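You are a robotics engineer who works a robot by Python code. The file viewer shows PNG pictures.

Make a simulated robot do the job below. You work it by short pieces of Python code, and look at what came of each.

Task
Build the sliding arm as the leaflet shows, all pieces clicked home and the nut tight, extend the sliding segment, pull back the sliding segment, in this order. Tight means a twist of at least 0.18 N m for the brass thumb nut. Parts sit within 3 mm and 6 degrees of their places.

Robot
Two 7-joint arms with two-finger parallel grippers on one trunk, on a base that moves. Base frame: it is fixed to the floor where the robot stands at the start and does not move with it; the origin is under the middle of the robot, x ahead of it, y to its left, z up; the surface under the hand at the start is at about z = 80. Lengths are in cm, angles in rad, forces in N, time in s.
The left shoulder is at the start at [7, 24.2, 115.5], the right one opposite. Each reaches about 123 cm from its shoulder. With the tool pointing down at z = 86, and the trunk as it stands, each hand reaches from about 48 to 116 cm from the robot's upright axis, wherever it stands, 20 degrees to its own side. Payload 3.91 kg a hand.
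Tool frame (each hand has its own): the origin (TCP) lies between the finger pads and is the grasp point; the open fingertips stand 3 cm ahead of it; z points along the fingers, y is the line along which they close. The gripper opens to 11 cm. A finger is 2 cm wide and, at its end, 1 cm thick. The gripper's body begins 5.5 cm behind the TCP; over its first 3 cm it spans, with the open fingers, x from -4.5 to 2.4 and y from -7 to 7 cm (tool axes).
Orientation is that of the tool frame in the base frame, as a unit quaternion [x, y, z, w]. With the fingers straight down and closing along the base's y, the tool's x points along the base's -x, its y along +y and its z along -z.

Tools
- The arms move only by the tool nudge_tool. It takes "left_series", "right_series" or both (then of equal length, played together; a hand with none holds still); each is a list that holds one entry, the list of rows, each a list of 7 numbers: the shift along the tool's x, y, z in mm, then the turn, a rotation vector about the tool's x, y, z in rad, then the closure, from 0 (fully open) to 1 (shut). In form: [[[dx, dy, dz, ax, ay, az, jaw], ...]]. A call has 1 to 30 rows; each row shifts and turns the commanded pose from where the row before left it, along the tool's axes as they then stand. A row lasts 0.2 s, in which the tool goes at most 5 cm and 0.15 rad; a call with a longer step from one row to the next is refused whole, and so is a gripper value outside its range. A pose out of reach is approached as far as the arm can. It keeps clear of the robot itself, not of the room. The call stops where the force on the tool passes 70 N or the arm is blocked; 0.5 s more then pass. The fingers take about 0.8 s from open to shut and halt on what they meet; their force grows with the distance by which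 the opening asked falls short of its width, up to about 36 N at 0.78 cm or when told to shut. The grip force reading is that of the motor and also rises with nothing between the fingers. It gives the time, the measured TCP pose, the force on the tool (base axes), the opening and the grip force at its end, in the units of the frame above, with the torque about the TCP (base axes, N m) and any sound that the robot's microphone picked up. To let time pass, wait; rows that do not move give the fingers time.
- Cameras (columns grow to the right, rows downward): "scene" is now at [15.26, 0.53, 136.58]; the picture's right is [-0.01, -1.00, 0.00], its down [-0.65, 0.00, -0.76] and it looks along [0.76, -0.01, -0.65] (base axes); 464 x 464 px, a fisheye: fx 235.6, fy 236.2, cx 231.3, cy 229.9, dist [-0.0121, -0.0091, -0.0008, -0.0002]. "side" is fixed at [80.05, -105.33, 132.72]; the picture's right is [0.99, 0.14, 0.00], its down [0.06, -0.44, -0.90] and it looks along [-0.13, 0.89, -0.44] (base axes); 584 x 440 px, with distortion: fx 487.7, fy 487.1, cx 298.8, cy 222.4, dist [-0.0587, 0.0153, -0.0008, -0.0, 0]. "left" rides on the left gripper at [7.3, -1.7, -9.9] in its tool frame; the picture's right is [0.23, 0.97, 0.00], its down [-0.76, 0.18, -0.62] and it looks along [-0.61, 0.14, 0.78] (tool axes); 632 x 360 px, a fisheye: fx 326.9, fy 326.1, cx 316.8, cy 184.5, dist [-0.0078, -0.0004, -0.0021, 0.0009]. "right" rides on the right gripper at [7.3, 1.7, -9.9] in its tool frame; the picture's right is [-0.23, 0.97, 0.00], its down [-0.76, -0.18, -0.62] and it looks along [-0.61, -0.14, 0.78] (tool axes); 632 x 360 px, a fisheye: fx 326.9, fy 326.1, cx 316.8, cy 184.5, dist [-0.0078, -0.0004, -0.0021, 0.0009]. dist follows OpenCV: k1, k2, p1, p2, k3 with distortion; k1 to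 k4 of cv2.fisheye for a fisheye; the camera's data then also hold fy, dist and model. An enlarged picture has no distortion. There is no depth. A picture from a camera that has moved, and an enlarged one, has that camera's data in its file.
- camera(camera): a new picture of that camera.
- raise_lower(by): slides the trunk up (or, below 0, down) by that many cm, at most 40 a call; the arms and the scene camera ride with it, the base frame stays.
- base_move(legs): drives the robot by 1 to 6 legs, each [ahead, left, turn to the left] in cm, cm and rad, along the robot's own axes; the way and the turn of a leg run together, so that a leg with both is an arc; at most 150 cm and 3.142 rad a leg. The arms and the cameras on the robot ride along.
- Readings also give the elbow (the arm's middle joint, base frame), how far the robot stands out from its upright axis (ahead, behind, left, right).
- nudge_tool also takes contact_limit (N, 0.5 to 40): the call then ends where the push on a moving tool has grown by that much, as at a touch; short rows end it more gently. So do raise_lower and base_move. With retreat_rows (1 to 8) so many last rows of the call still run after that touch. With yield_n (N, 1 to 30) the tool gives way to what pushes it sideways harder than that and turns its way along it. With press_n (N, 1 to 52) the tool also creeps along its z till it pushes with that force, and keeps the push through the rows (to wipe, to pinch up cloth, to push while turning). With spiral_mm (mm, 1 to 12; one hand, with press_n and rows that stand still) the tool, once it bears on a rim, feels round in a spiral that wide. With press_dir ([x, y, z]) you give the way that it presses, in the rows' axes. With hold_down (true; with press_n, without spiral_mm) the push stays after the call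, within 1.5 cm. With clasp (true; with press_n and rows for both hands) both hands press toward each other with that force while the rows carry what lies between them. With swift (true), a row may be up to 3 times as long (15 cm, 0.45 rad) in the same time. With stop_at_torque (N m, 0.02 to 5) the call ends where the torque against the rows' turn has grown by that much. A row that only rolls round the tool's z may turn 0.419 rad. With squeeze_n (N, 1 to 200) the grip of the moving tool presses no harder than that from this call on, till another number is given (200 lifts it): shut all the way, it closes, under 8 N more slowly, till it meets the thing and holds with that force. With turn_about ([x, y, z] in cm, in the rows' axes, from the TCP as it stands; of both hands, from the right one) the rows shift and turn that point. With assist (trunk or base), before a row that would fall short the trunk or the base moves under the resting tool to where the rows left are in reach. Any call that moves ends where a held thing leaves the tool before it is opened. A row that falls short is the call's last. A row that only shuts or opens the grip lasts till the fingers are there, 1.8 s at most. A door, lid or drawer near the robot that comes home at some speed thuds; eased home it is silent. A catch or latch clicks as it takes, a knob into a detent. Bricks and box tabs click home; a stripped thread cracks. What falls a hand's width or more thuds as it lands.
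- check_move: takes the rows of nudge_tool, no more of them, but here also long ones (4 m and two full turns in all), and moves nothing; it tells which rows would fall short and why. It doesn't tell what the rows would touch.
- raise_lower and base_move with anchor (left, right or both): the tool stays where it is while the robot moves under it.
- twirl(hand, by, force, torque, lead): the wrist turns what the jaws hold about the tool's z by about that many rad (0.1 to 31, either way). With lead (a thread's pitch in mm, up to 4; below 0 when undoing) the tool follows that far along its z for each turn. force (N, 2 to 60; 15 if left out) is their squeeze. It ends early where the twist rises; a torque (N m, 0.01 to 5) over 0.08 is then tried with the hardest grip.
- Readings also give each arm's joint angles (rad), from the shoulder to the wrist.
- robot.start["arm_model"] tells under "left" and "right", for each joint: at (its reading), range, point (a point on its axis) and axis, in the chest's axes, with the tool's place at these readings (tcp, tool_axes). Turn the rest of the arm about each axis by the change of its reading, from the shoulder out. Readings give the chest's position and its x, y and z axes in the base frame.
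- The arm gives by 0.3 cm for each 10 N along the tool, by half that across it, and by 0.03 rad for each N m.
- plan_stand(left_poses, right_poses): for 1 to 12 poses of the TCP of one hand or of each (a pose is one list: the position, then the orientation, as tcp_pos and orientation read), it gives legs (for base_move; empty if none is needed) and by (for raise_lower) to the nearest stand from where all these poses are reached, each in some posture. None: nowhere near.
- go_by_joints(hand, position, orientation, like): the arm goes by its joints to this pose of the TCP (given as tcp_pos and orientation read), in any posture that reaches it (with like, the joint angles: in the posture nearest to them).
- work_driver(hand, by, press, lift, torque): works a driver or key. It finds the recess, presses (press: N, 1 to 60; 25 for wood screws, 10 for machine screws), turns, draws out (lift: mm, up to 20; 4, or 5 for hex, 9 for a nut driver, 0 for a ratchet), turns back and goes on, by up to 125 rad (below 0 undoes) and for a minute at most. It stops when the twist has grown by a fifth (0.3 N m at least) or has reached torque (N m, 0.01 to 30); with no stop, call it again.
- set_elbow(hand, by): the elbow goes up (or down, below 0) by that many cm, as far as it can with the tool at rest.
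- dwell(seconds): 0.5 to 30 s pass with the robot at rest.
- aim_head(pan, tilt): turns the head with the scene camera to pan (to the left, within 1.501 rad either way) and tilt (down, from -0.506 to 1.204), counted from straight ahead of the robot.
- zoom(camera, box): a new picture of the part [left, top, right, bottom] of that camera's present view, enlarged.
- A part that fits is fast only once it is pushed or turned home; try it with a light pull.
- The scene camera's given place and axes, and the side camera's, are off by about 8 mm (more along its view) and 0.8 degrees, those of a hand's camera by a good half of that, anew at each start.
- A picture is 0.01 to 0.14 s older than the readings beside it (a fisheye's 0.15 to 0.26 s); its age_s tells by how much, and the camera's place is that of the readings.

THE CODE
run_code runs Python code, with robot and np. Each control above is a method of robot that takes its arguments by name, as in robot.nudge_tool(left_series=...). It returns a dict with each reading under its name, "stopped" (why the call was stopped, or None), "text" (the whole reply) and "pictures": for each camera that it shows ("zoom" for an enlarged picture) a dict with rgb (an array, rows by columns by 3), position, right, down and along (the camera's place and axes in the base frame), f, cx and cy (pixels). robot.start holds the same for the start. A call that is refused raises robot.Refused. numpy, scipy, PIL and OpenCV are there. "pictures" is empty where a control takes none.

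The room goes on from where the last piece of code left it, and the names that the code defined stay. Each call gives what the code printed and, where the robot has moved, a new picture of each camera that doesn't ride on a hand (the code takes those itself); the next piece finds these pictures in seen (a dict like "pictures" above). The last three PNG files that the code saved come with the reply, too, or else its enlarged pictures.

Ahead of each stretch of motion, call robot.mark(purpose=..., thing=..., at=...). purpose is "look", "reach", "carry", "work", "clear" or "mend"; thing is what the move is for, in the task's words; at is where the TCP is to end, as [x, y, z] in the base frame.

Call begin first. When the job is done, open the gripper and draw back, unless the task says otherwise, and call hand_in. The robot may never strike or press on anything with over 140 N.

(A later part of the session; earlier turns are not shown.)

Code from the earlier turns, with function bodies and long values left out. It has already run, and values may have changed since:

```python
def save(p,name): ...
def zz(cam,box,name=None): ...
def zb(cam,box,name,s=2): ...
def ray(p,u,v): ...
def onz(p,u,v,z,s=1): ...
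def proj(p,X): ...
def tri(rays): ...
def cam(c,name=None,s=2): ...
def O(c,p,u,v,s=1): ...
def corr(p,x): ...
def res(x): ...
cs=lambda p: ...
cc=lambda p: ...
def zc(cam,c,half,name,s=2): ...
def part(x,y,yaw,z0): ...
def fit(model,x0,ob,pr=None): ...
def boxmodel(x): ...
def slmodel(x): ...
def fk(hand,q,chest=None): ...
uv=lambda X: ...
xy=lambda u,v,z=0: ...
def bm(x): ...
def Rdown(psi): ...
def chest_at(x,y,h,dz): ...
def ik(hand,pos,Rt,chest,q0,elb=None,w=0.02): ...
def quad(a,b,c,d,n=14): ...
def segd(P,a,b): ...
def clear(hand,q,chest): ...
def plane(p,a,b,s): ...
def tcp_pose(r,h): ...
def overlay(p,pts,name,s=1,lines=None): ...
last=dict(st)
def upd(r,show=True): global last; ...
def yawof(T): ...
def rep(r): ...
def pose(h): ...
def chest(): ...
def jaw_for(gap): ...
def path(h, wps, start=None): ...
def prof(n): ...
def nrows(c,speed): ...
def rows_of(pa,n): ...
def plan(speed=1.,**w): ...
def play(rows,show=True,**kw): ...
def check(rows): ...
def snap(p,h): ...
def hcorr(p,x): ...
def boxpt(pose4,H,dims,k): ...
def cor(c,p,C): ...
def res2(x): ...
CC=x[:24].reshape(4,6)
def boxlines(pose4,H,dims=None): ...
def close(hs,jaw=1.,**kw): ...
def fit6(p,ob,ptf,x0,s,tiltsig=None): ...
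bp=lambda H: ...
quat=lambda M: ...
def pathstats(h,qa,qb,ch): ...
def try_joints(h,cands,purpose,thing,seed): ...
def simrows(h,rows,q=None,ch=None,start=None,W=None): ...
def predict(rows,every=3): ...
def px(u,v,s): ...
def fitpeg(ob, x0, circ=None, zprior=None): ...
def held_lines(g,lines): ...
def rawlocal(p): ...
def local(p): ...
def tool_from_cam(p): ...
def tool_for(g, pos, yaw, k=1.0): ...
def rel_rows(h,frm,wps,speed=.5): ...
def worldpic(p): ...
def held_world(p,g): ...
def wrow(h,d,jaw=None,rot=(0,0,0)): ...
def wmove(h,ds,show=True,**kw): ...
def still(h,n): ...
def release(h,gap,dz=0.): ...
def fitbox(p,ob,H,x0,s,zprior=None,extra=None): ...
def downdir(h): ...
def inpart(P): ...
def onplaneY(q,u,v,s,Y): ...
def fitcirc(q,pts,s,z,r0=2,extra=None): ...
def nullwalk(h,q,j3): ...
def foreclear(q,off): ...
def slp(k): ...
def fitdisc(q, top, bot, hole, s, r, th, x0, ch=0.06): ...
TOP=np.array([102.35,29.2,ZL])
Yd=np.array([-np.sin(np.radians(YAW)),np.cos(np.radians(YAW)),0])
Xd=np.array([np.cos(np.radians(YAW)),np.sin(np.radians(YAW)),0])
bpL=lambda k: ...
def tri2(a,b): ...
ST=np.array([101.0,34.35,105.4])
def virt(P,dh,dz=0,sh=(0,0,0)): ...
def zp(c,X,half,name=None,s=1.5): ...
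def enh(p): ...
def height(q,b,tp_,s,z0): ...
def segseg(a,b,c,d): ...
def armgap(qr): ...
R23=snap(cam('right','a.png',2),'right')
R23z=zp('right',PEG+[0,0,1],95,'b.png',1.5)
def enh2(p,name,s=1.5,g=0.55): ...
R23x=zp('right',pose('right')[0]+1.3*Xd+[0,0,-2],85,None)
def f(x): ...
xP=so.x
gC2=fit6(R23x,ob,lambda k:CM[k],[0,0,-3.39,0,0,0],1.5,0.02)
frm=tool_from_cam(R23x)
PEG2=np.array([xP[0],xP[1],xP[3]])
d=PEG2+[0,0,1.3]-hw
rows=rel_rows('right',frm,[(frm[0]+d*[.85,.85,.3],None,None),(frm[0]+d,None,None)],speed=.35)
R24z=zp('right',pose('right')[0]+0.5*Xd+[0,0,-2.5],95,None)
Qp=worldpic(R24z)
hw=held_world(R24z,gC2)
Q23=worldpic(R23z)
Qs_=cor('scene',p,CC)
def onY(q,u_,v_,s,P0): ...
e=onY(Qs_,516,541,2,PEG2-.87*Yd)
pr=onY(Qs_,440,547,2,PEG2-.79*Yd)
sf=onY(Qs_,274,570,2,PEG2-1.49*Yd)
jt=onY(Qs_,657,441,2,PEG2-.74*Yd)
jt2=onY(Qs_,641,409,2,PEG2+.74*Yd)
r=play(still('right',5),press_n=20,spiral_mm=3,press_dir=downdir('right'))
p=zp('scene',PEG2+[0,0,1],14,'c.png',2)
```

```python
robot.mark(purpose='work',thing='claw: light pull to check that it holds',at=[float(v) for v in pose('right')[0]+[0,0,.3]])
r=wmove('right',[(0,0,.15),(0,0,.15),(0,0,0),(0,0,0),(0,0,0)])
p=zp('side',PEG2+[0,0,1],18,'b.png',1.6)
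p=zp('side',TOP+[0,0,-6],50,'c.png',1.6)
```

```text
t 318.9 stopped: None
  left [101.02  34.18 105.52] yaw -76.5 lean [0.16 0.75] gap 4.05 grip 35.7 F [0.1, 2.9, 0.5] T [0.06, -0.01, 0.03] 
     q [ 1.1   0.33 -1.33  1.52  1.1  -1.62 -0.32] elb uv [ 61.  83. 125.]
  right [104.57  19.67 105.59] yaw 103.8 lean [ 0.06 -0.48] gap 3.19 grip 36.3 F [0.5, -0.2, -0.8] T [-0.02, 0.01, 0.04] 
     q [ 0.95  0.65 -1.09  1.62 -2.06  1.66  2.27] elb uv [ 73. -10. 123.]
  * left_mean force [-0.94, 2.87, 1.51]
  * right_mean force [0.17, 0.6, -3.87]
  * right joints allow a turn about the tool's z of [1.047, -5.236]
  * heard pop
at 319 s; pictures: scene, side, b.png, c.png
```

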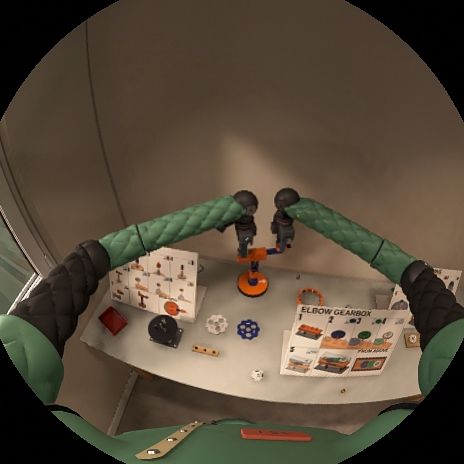

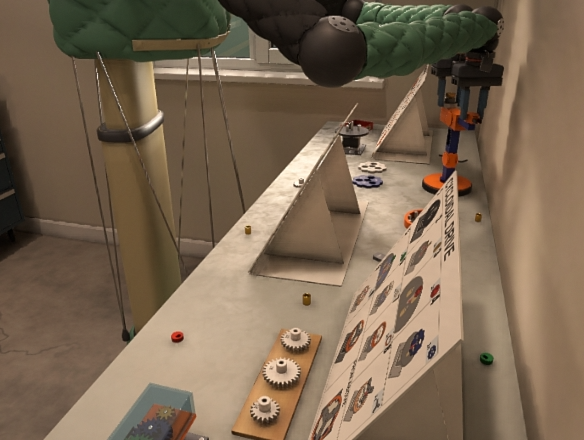

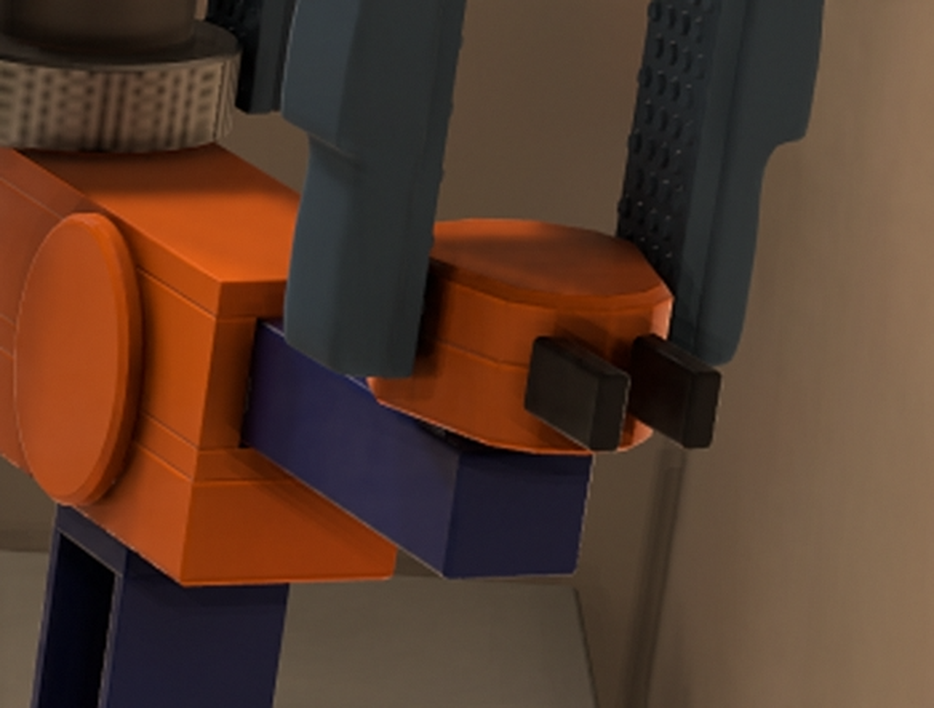

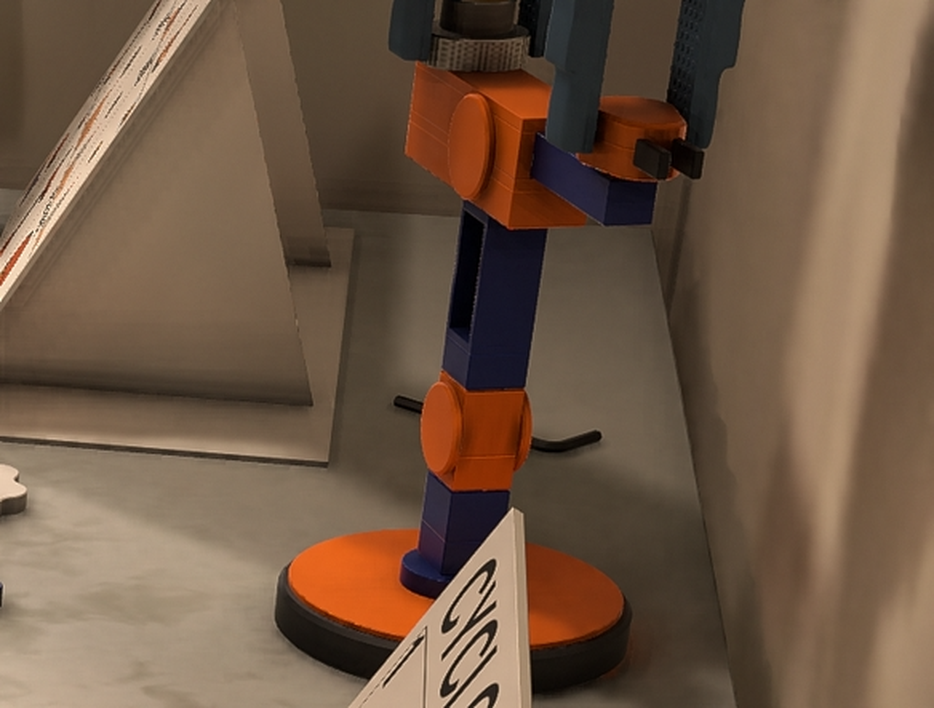

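```python
robot.mark(purpose='mend',thing='claw: lift clear of the peg and press home again',at=[float(v) for v in pose('right')[0]-[0,0,.4]])
r=wmove('right',[(0,0,.45),(0,0,.4)])
r=play(still('right',5),press_n=24,spiral_mm=3,press_dir=downdir('right'))
p=zp('side',PEG2+[0,0,1],18,'b.png',1.6)
```

```text
t 319.6 stopped: None
  left [101.03  34.19 105.51] yaw -76.5 lean [0.08 0.66] gap 4.05 grip 36.0 F [-0.4, 2.5, -0.3] T [0.05, 0.01, 0.05] 
     q [ 1.1   0.33 -1.33  1.52  1.1  -1.62 -0.32] elb uv [ 61.  83. 125.]
  right [104.48  19.67 106.23] yaw 103.8 lean [ 0.06 -0.48] gap 3.19 grip 36.2 F [0.0, 0.9, -0.7] T [0.01, -0.01, 0.01] 
     q [ 0.96  0.66 -1.09  1.63 -2.05  1.67  2.27] elb uv [ 73. -10. 123.]
  * right joints allow a turn about the tool's z of [1.047, -5.236]
t 321.9 stopped: stopped in row 5 (right hand): it sank and bears again, or is held from two sides; the commanded pose is now the measured one
  left [101.2   34.14 105.54] yaw -76.4 lean [-0.15  0.55] gap 4.05 grip 35.8 F [-0.7, 3.3, 1.8] T [0.0, 0.08, 0.0] 
     q [ 1.1   0.33 -1.33  1.51  1.11 -1.62 -0.32] elb uv [ 61.  83. 124.]
  right [104.69  19.56 105.19] yaw 103.8 lean [-0.21 -0.27] gap 3.19 grip 36.1 F [-1.0, -1.3, 4.2] T [0.01, 0.03, -0.02] 
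     q [ 0.95  0.65 -1.09  1.61 -2.06  1.65  2.26] elb uv [ 73. -10. 123.]
  * left_mean force [0.06, 1.61, 1.26]
  * right_mean force [-0.2, -0.49, 5.2]
  * right joints allow a turn about the tool's z of [1.047, -5.236]
  * the right tool went since the first touch [0.05, 0.01, -0.1]
  * heard snap
  * stopped in row 5 (right hand) it sank and bears again, or is held from two sides; the commanded pose is now the measured one
at 322 s; pictures: scene, side, b.png
```

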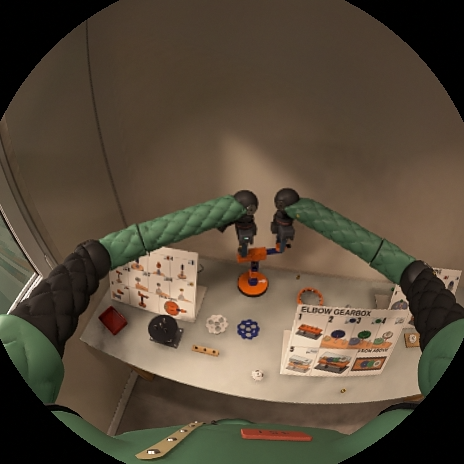

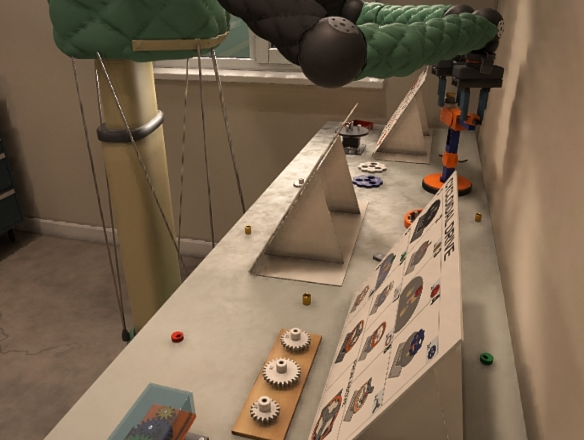

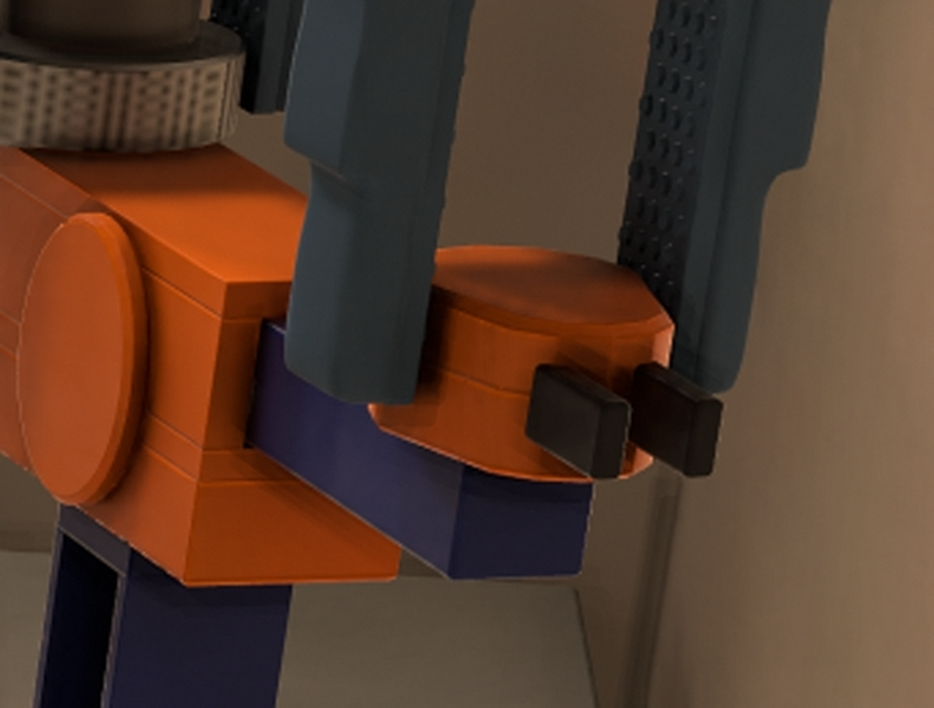

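```python
robot.mark(purpose='work',thing='claw: light pull to check that it holds',at=[float(v) for v in pose('right')[0]+[0,0,.1]])
last.pop('heard',None)
r=wmove('right',[(0,0,.11),(0,0,0),(0,0,0),(0,0,0)])
p=zp('side',PEG2+[0,0,1],18,'b.png',1.6)
```

```text
t 322.7 stopped: None
  left [101.18  34.14 105.53] yaw -76.4 lean [-0.08  0.64] gap 4.05 grip 35.1 F [0.4, 1.9, 1.6] T [-0.02, 0.0, 0.03] 
     q [ 1.1   0.33 -1.33  1.51  1.11 -1.62 -0.32] elb uv [ 61.  83. 125.]
  right [104.67  19.56 105.2 ] yaw 103.8 lean [-0.12 -0.34] gap 3.19 grip 36.2 F [-1.5, 0.5, 0.0] T [-0.02, 0.02, 0.02] 
     q [ 0.95  0.65 -1.09  1.62 -2.06  1.65  2.26] elb uv [ 73. -10. 123.]
  * left_mean force [-0.15, 2.58, 1.24]
  * right_mean force [-1.69, 0.13, -0.32]
  * right joints allow a turn about the tool's z of [1.047, -5.236]
at 323 s; pictures: scene, side, b.png
```

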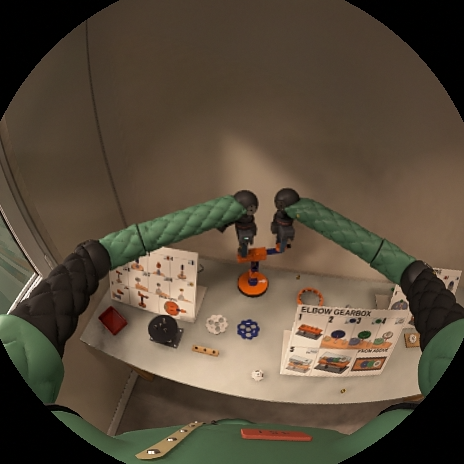

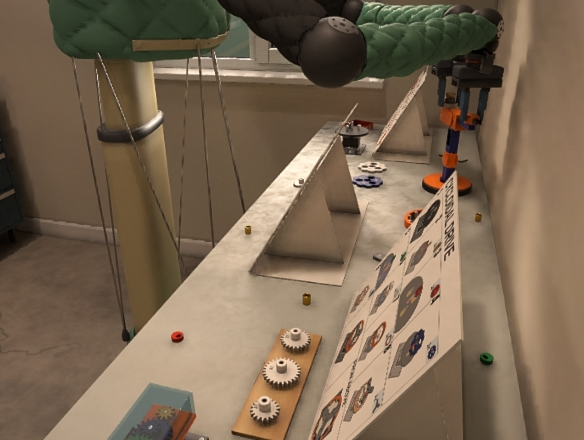

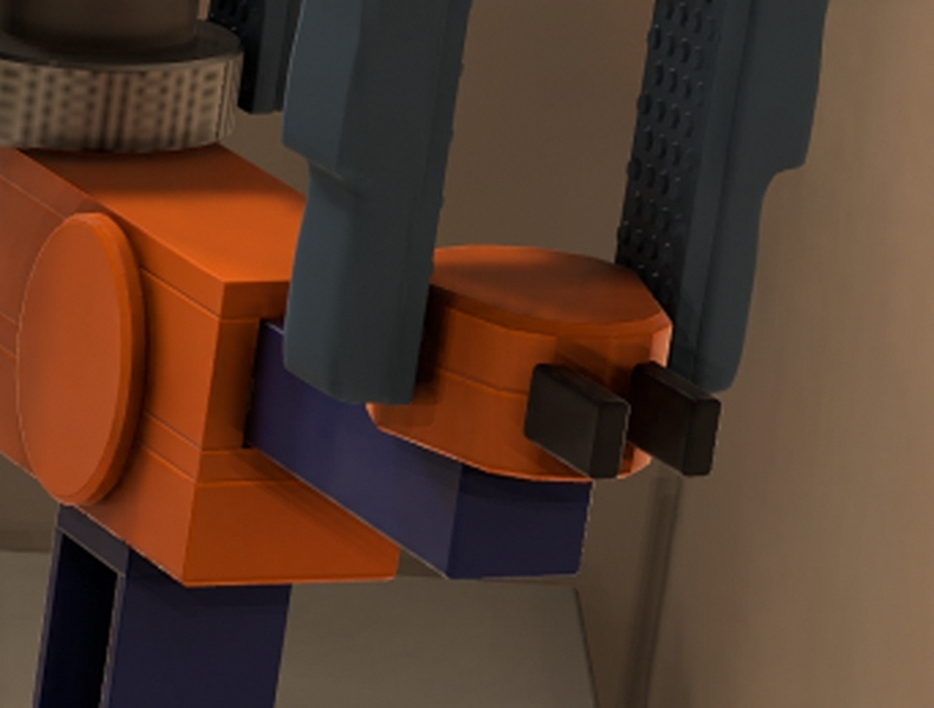

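```python
r=wmove('right',[(0,0,.07),(0,0,0),(0,0,0),(0,0,0)])
p=zp('side',PEG2+[0,0,1],18,'b.png',1.6)
```

```text
t 323.6 stopped: None
  left [101.17  34.15 105.52] yaw -76.4 lean [-0.01  0.73] gap 4.05 grip 36.0 F [-0.9, 3.3, 0.2] T [0.02, 0.0, -0.02] 
     q [ 1.1   0.33 -1.33  1.52  1.1  -1.62 -0.32] elb uv [ 61.  83. 125.]
  right [104.59  19.6  105.29] yaw 103.6 lean [ 0.13 -0.39] gap 3.19 grip 36.1 F [1.6, 1.4, -4.0] T [-0.07, -0.04, -0.05] 
     q [ 0.95  0.65 -1.09  1.62 -2.06  1.65  2.27] elb uv [ 72. -10. 123.]
  * left_mean force [-1.01, 3.29, 1.55]
  * right_mean force [0.0, 0.56, -3.6]
  * right joints allow a turn about the tool's z of [1.047, -5.236]
at 324 s; pictures: scene, side, b.png
```

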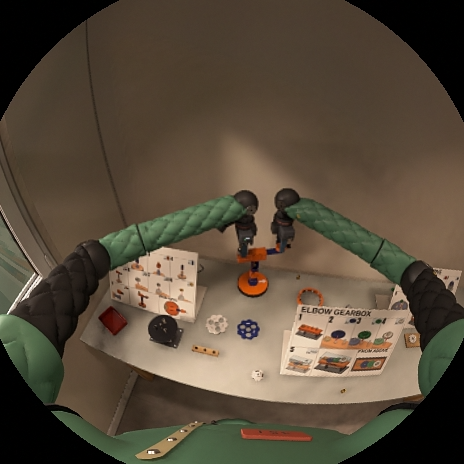

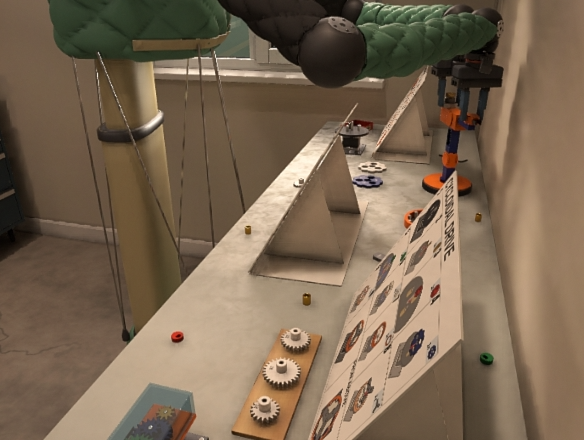

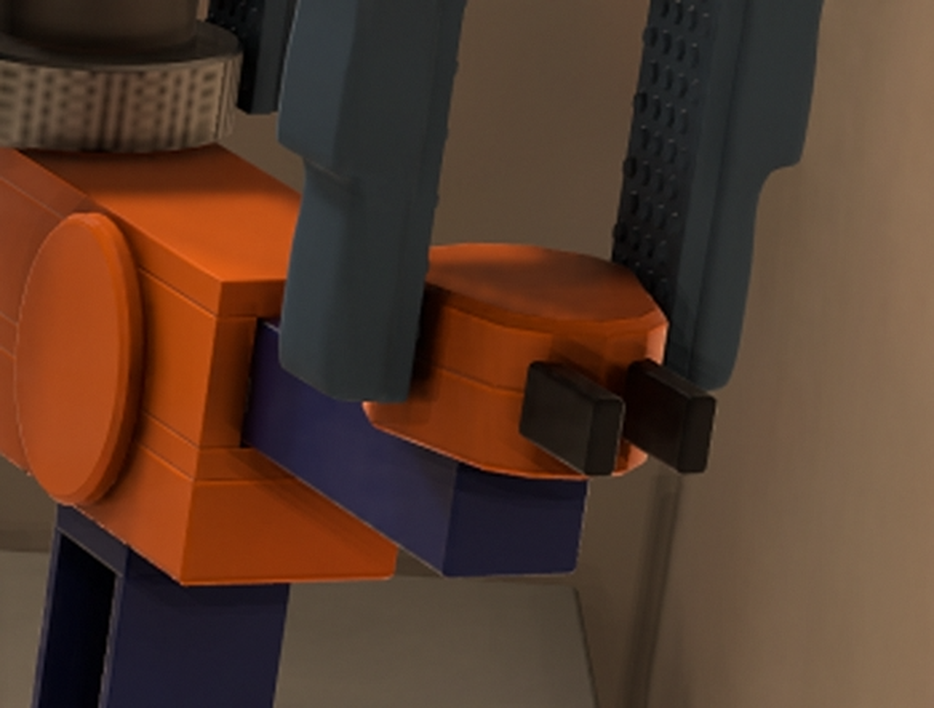

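```python
Qw_=worldpic(R24z)
for u_,v_ in [(172,20),(172,350),(169,680)]: print('table edge',uv(onz(Qw_,u_,v_,80.22,1.5)).round(1))
ql_=local(R23)
for u_,v_ in [(228,545),(1070,420),(183,655),(1140,545),(165,715),(1150,590)]:
    for zz1 in (5.5,7.0,8.5): print((u_,v_),zz1,onz(ql_,u_,v_,zz1,2).round(1),end='; ')
    print()
print(uv(pose('right')[0]))
p=zp('side',pose('right')[0]+[0,0,8],60,'a.png',1.6)
R25=snap(cam('right','b.png',2),'right')
```

```text
table edge [108.9  33.   80.2]
table edge [109.   41.   80.2]
table edge [109.1  51.6  80.2]
(228, 545) 5.5 [-2.2 -5.7  5.5]; (228, 545) 7.0 [-4.  -3.3  7. ]; (228, 545) 8.5 [-5.7 -0.9  8.5]; 
(1070, 420) 5.5 [-2.2  5.5  5.5]; (1070, 420) 7.0 [-3.9  4.2  7. ]; (1070, 420) 8.5 [-5.7  3.   8.5]; 
(183, 655) 5.5 [  1.5 -10.6   5.5]; (183, 655) 7.0 [-1.5 -6.7  7. ]; (183, 655) 8.5 [-4.4 -2.7  8.5]; 
(1140, 545) 5.5 [1.4 8.  5.5]; (1140, 545) 7.0 [-1.5  5.9  7. ]; (1140, 545) 8.5 [-4.4  3.9  8.5]; 
(165, 715) 5.5 [  6.  -16.5   5.5]; (165, 715) 7.0 [  1.6 -10.6   7. ]; (165, 715) 8.5 [-2.8 -4.7  8.5]; 
(1150, 590) 5.5 [3.5 9.2 5.5]; (1150, 590) 7.0 [-0.1  6.7  7. ]; (1150, 590) 8.5 [-3.7  4.3  8.5]; 
[101.48  32.02 105.29]
at 324 s; pictures: a.png, b.png
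```

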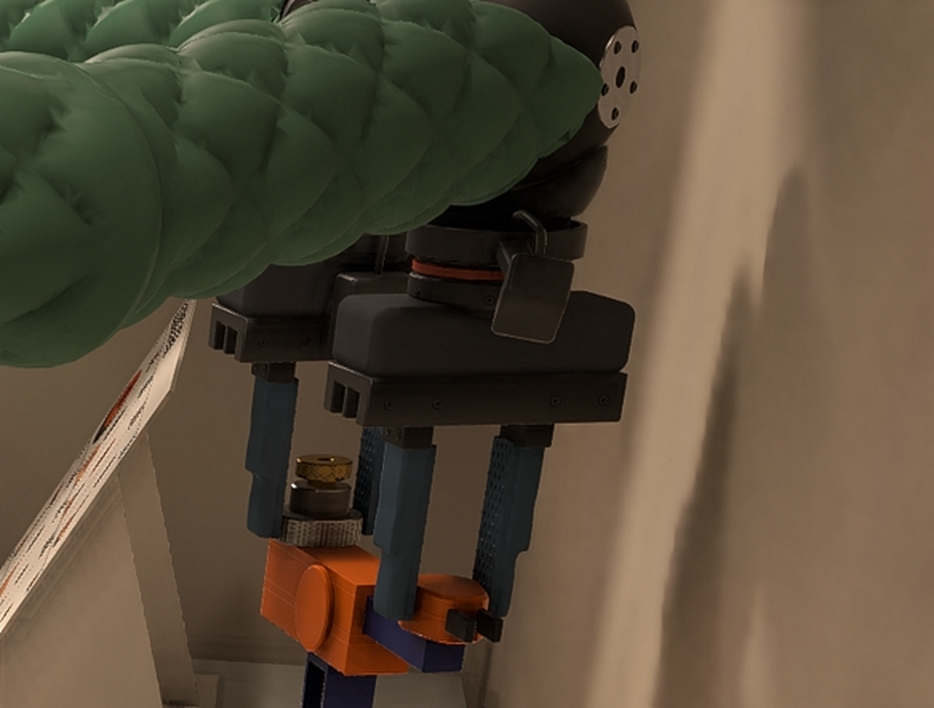

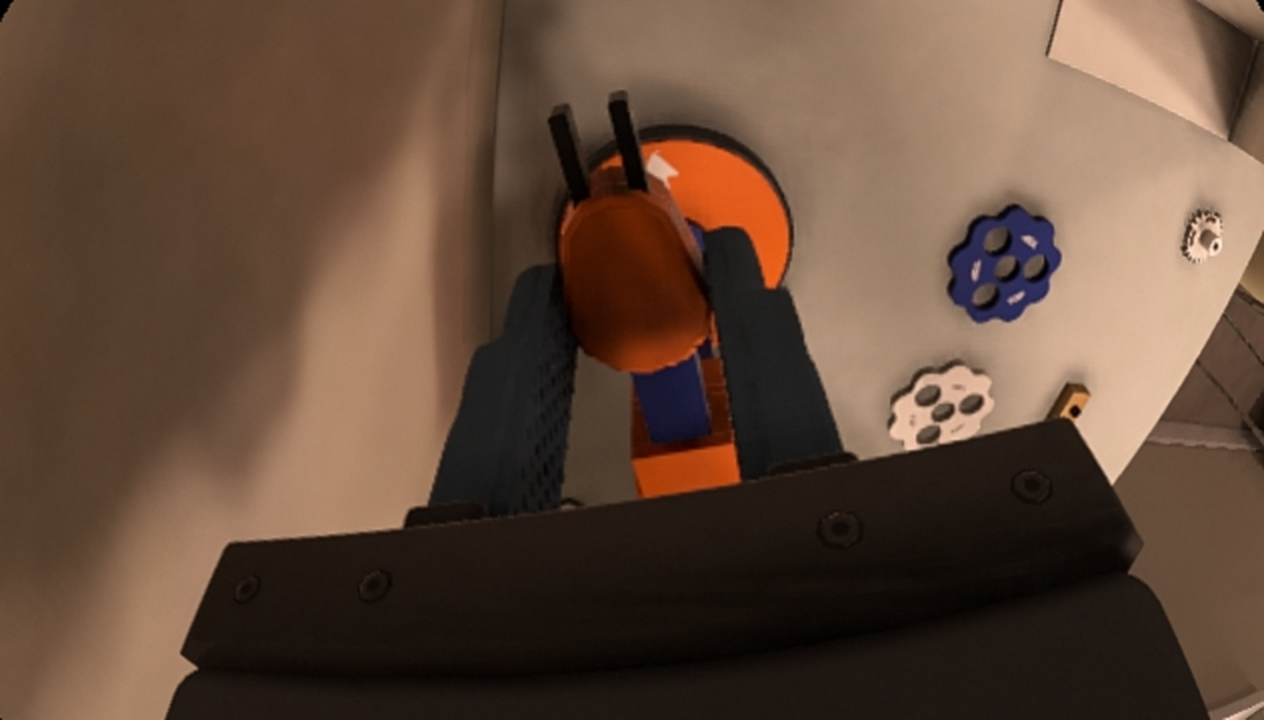

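```python
Xs_=np.array([np.cos(np.radians(-76.7)),np.sin(np.radians(-76.7)),0])
P_in=pose('right')[0].copy(); Sc_in=zp('scene',PEG2+[0,0,1],18,None)
robot.mark(purpose='work',thing='sliding segment: extend',at=[float(v) for v in P_in+5*Xs_])
ds=[tuple(np.array([0,0,-.11]))]+[tuple(.25*Xs_)]*27
r=wmove('right',ds,contact_limit=7)
print((pose('right')[0]-P_in)@Xs_,(pose('right')[0]-P_in))
p=zp('side',TOP+[0,0,-6],50,'b.png',1.6)
p=zp('scene',PEG2+[0,0,1],18,'c.png',2)
```

```text
t 329.7 stopped: None
  left [101.17  34.13 105.53] yaw -76.2 lean [-0.01  0.73] gap 4.05 grip 35.6 F [-0.7, 3.9, 1.3] T [0.02, 0.06, 0.15] 
     q [ 1.1   0.33 -1.33  1.51  1.1  -1.62 -0.32] elb uv [ 61.  82. 125.]
  right [106.15  13.06 105.  ] yaw 103.8 lean [-0.28 -0.36] gap 3.19 grip 35.9 F [-2.0, 0.9, -0.5] T [-0.03, 0.15, 0.01] 
     q [ 0.94  0.73 -1.07  1.59 -2.03  1.63  2.17] elb uv [ 71. -14. 124.]
  * right joints allow a turn about the tool's z of [0.873, -5.236]
6.723467417975602 [ 1.56 -6.54 -0.29]
at 330 s; pictures: scene, side, b.png, c.png
```

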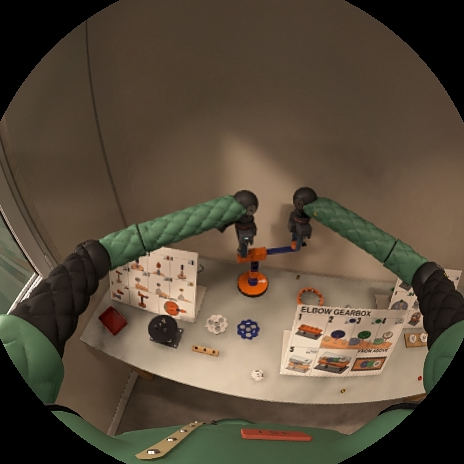

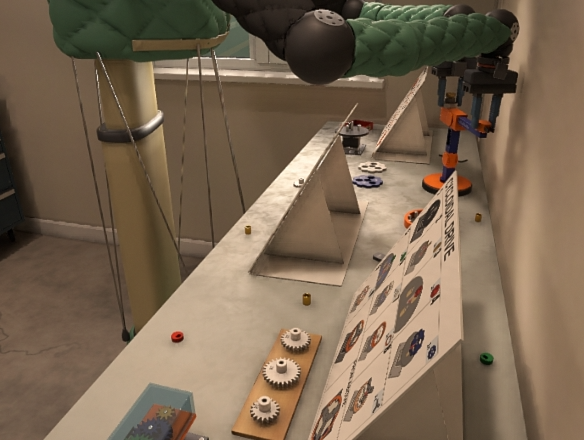

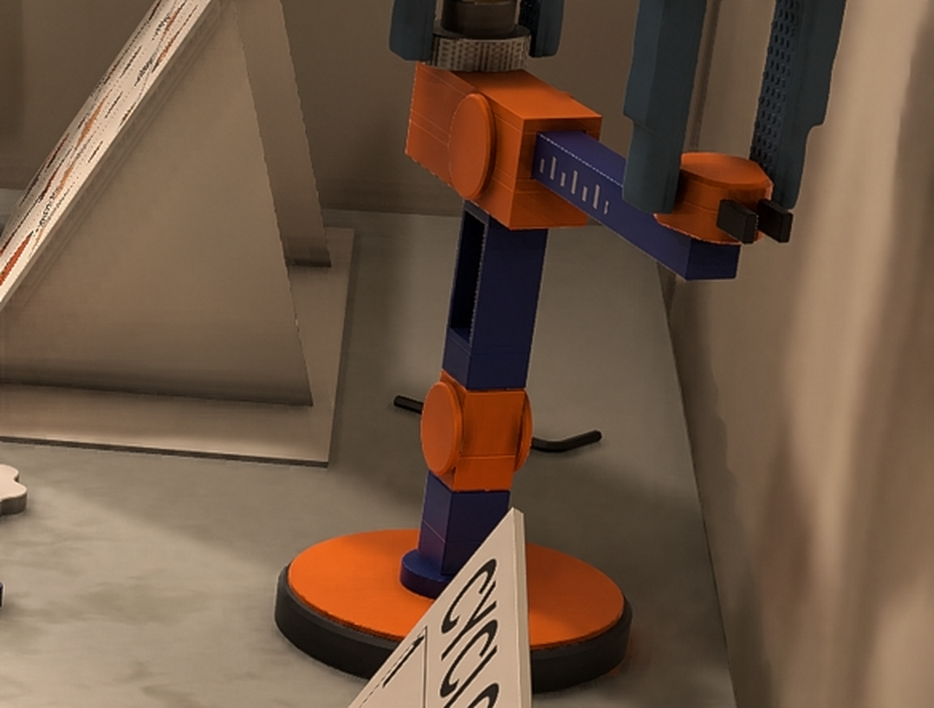

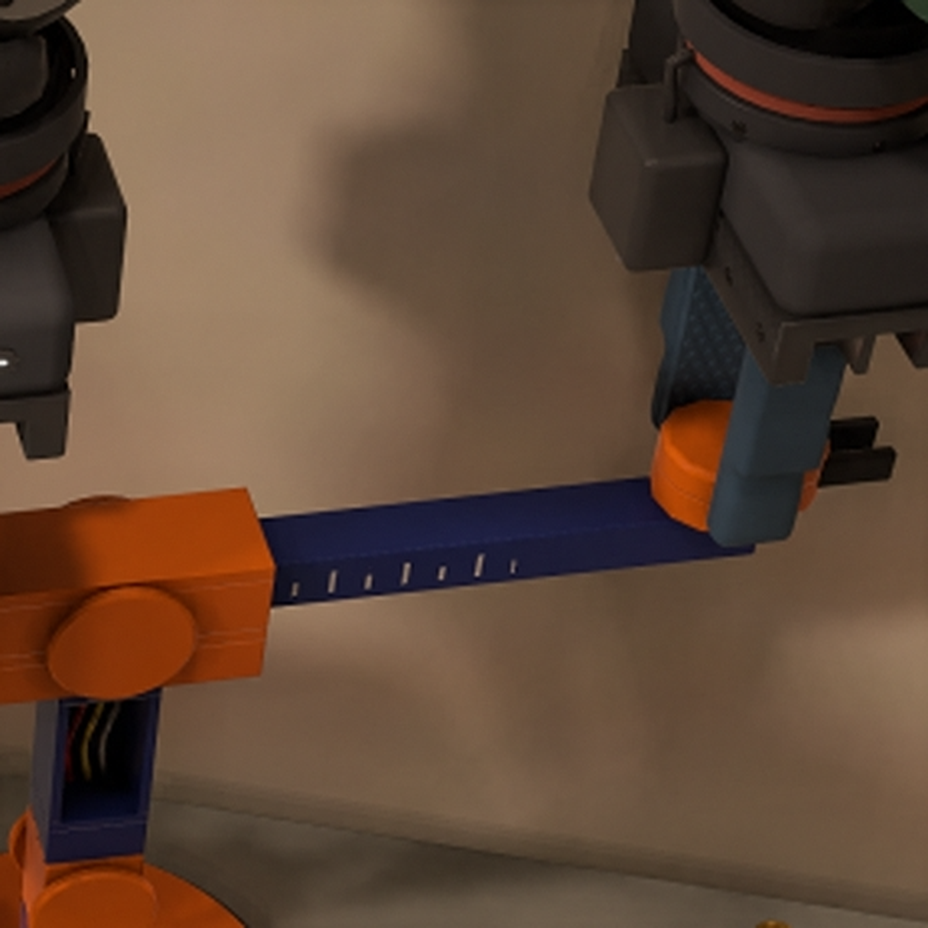

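```python
Xs_=np.array([np.cos(np.radians(-77.2)),np.sin(np.radians(-77.2)),0])
robot.mark(purpose='work',thing='sliding segment: extend',at=[float(v) for v in P_in+8.5*Xs_])
ds=[tuple(.2*Xs_+[0,0,-.004])]*11
r=wmove('right',ds,contact_limit=6)
print((pose('right')[0]-P_in)@Xs_,(pose('right')[0]-P_in))
p=zp('side',TOP+[0,0,-6],50,'b.png',1.6)
p=zp('scene',PEG2+[0,0,1]+2*Xd,22,'c.png',2)
```

```text
t 331.5 stopped: stopped in row 7 (right hand): the force on the tool changed by as much as was asked; the commanded pose now lies on the row's line, as far along as the tool got
  left [101.17  34.1  105.54] yaw -76.2 lean [-0.01  0.73] gap 4.05 grip 36.0 F [-1.7, 2.0, 0.9] T [0.01, 0.08, 0.16] 
     q [ 1.1   0.33 -1.33  1.51  1.1  -1.62 -0.32] elb uv [ 61.  82. 125.]
  right [106.28  12.35 105.04] yaw 103.6 lean [-0.39 -0.13] gap 3.19 grip 36.2 F [-1.1, 2.4, 0.1] T [0.1, 0.15, -0.08] 
     q [ 0.94  0.73 -1.07  1.59 -2.03  1.62  2.16] elb uv [ 71. -14. 124.]
  * right joints allow a turn about the tool's z of [0.873, -5.236]
  * stopped in row 7 (right hand) the force on the tool changed by as much as was asked; the commanded pose now lies on the row's line, as far along as the tool got
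7.4442497796922344 [ 1.69 -7.25 -0.25]
at 332 s; pictures: scene, side, b.png, c.png
```

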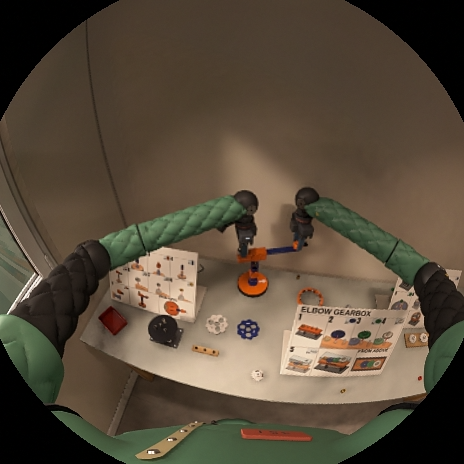

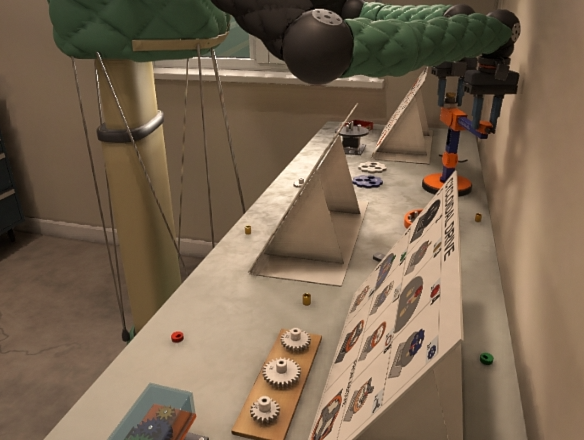

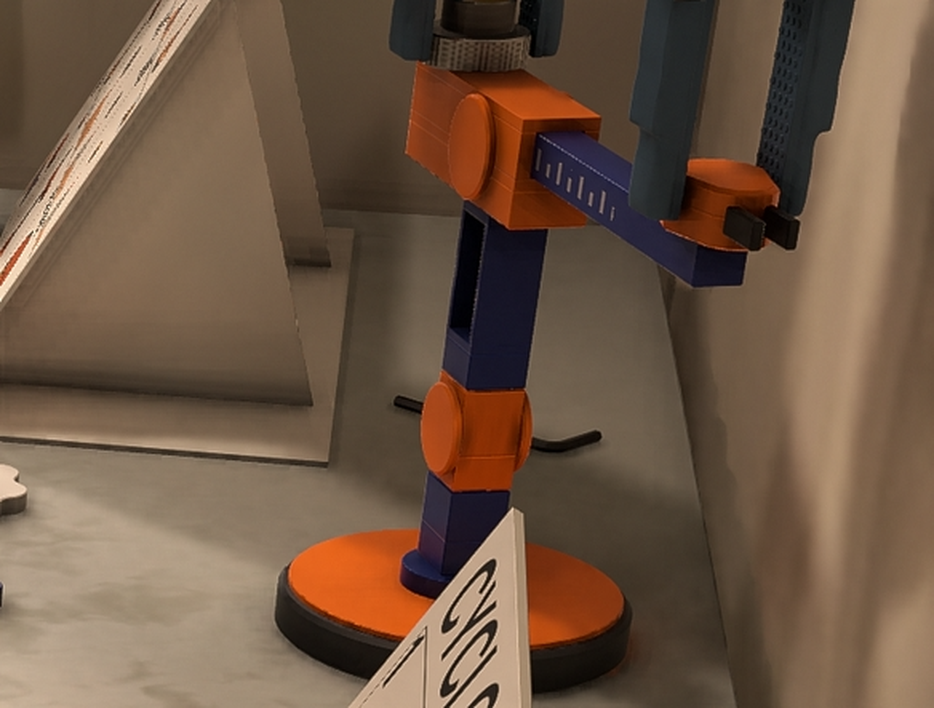

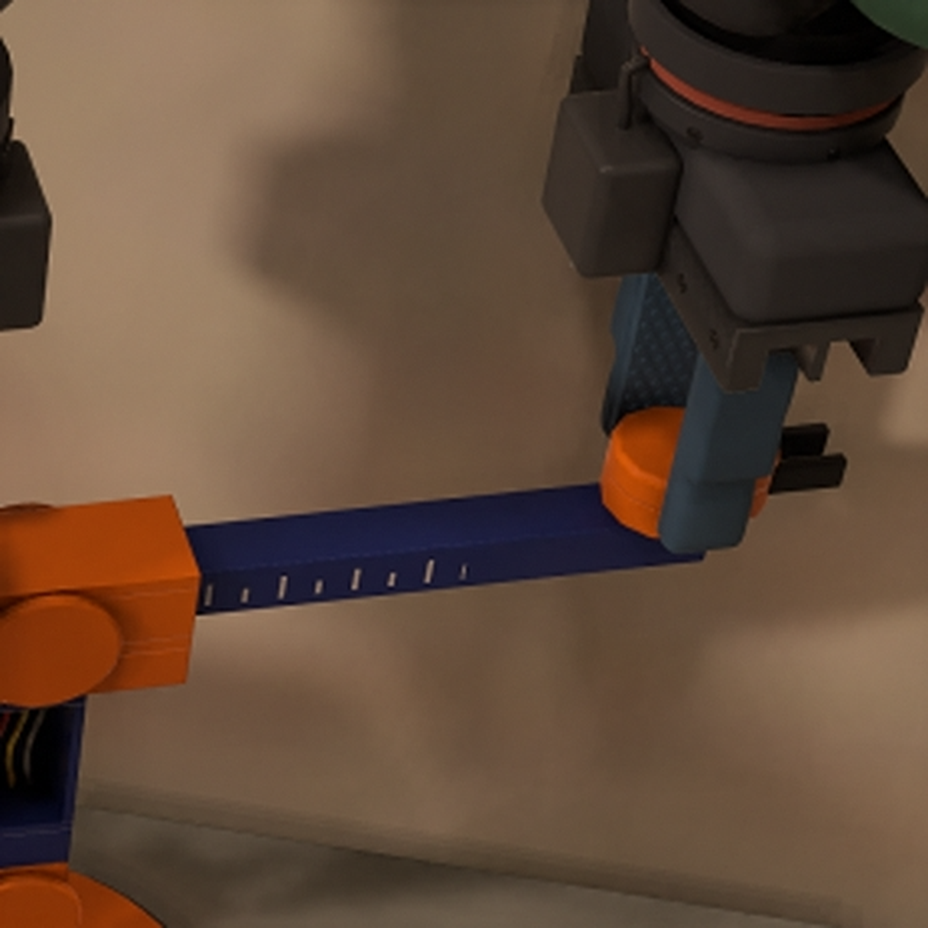

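```python
P_out=pose('right')[0].copy()
Xs_=np.array([np.cos(np.radians(-76.8)),np.sin(np.radians(-76.8)),0])
robot.mark(purpose='work',thing='sliding segment: pull back',at=[float(v) for v in P_in])
ds=[tuple(-.3*Xs_)]+[tuple(-.45*Xs_)]*13+[tuple(-.3*Xs_)]*2+[tuple(-.17*Xs_)]*9
r=wmove('right',ds,contact_limit=8)
print((pose('right')[0]-P_in)@Xs_,(pose('right')[0]-P_in))
p=zp('side',TOP+[0,0,-6],50,'b.png',1.6)
p=zp('scene',PEG2+[0,0,1],14,'c.png',2)
cam('left','a.png',2)
```

```text
t 336.8 stopped: stopped in row 24 (right hand): the force on the tool changed by as much as was asked; the commanded pose now lies on the row's line, as far along as the tool got
  left [101.01  34.22 105.51] yaw -76.2 lean [-0.1  0.8] gap 4.05 grip 35.6 F [-0.6, 0.4, -0.1] T [0.04, 0.04, 0.04] 
     q [ 1.1   0.33 -1.33  1.51  1.11 -1.62 -0.32] elb uv [ 61.  82. 125.]
  right [104.57  19.61 105.2 ] yaw 103.7 lean [-0.35 -0.45] gap 3.19 grip 36.0 F [0.4, 0.0, 0.2] T [-0.12, 0.26, -0.09] 
     q [ 0.95  0.65 -1.09  1.62 -2.06  1.66  2.27] elb uv [ 73.  -9. 123.]
  * right joints allow a turn about the tool's z of [1.047, -5.236]
  * stopped in row 24 (right hand) the force on the tool changed by as much as was asked; the commanded pose now lies on the row's line, as far along as the tool got
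-0.01430280643094512 [-0.02  0.01 -0.09]
at 337 s; pictures: scene, side, b.png, c.png, a.png
```

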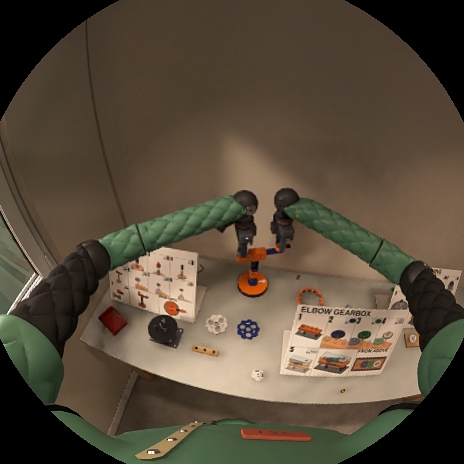

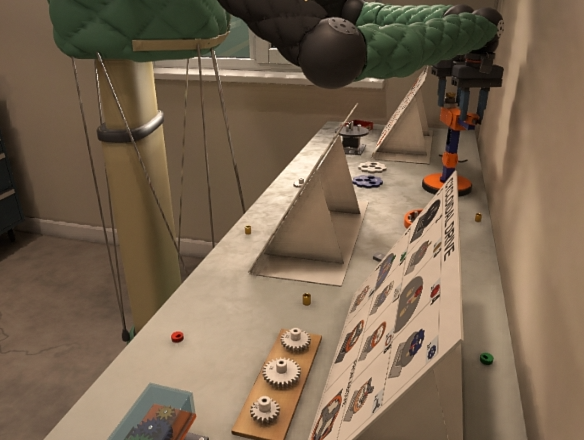

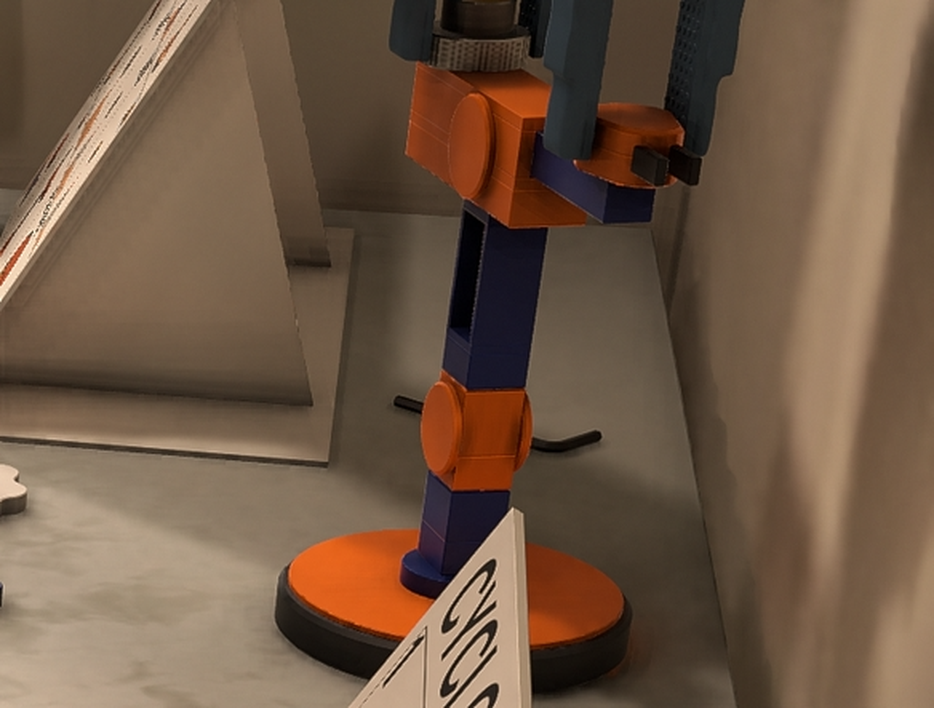

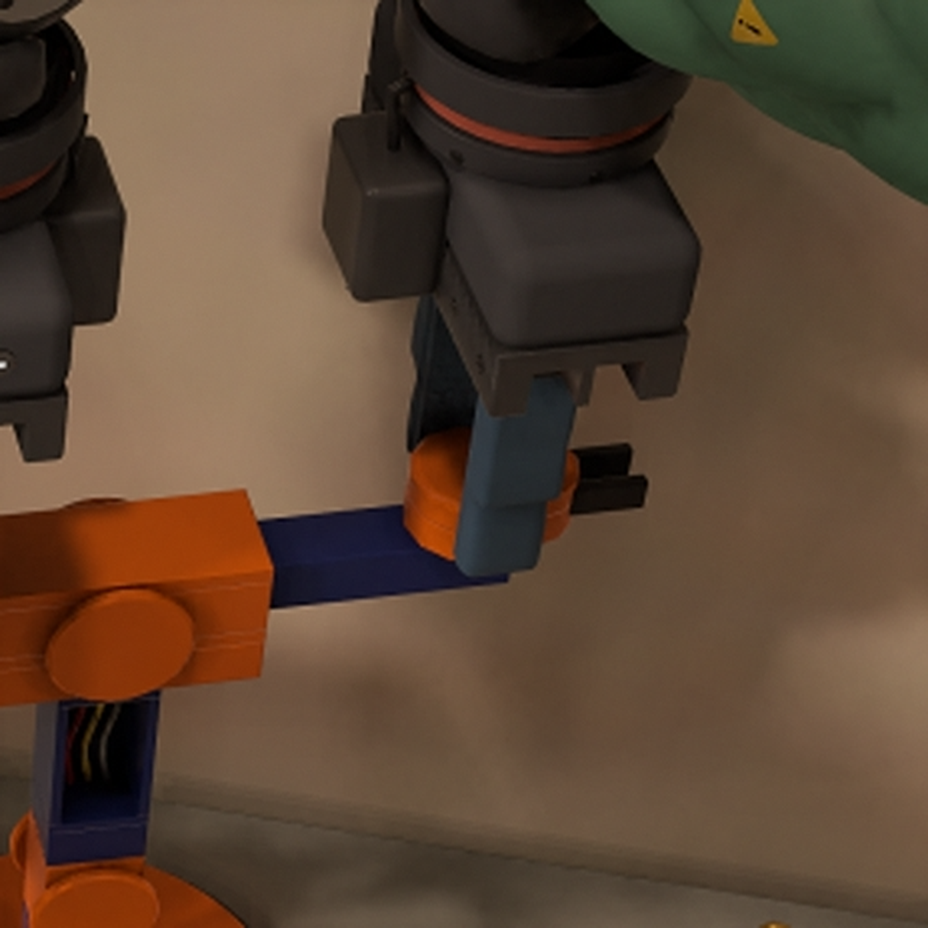

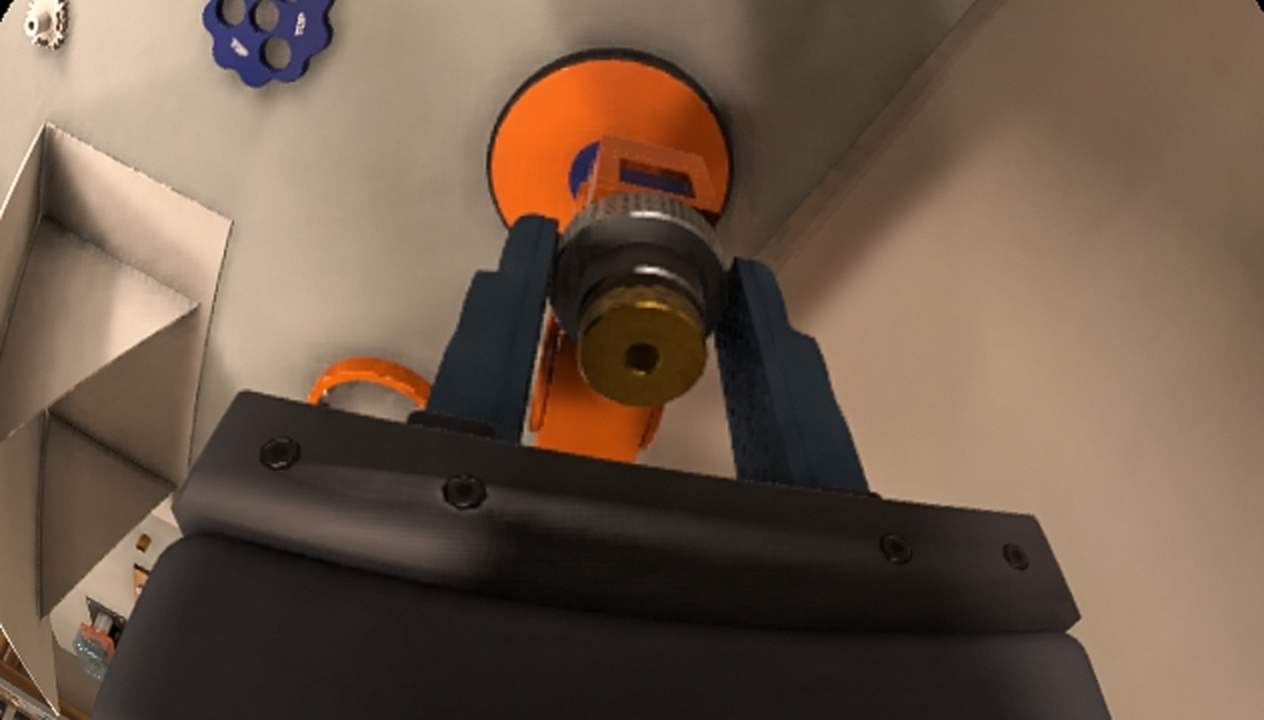

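```python
p=zp('side',ST+[0,0,-1.5],12,None);enh2(p,'a.png',1.6,.65)
p=zb('scene',[175,268,200,298],'b.png',2)
```

```text
at 337 s; pictures: a.png, b.png
```

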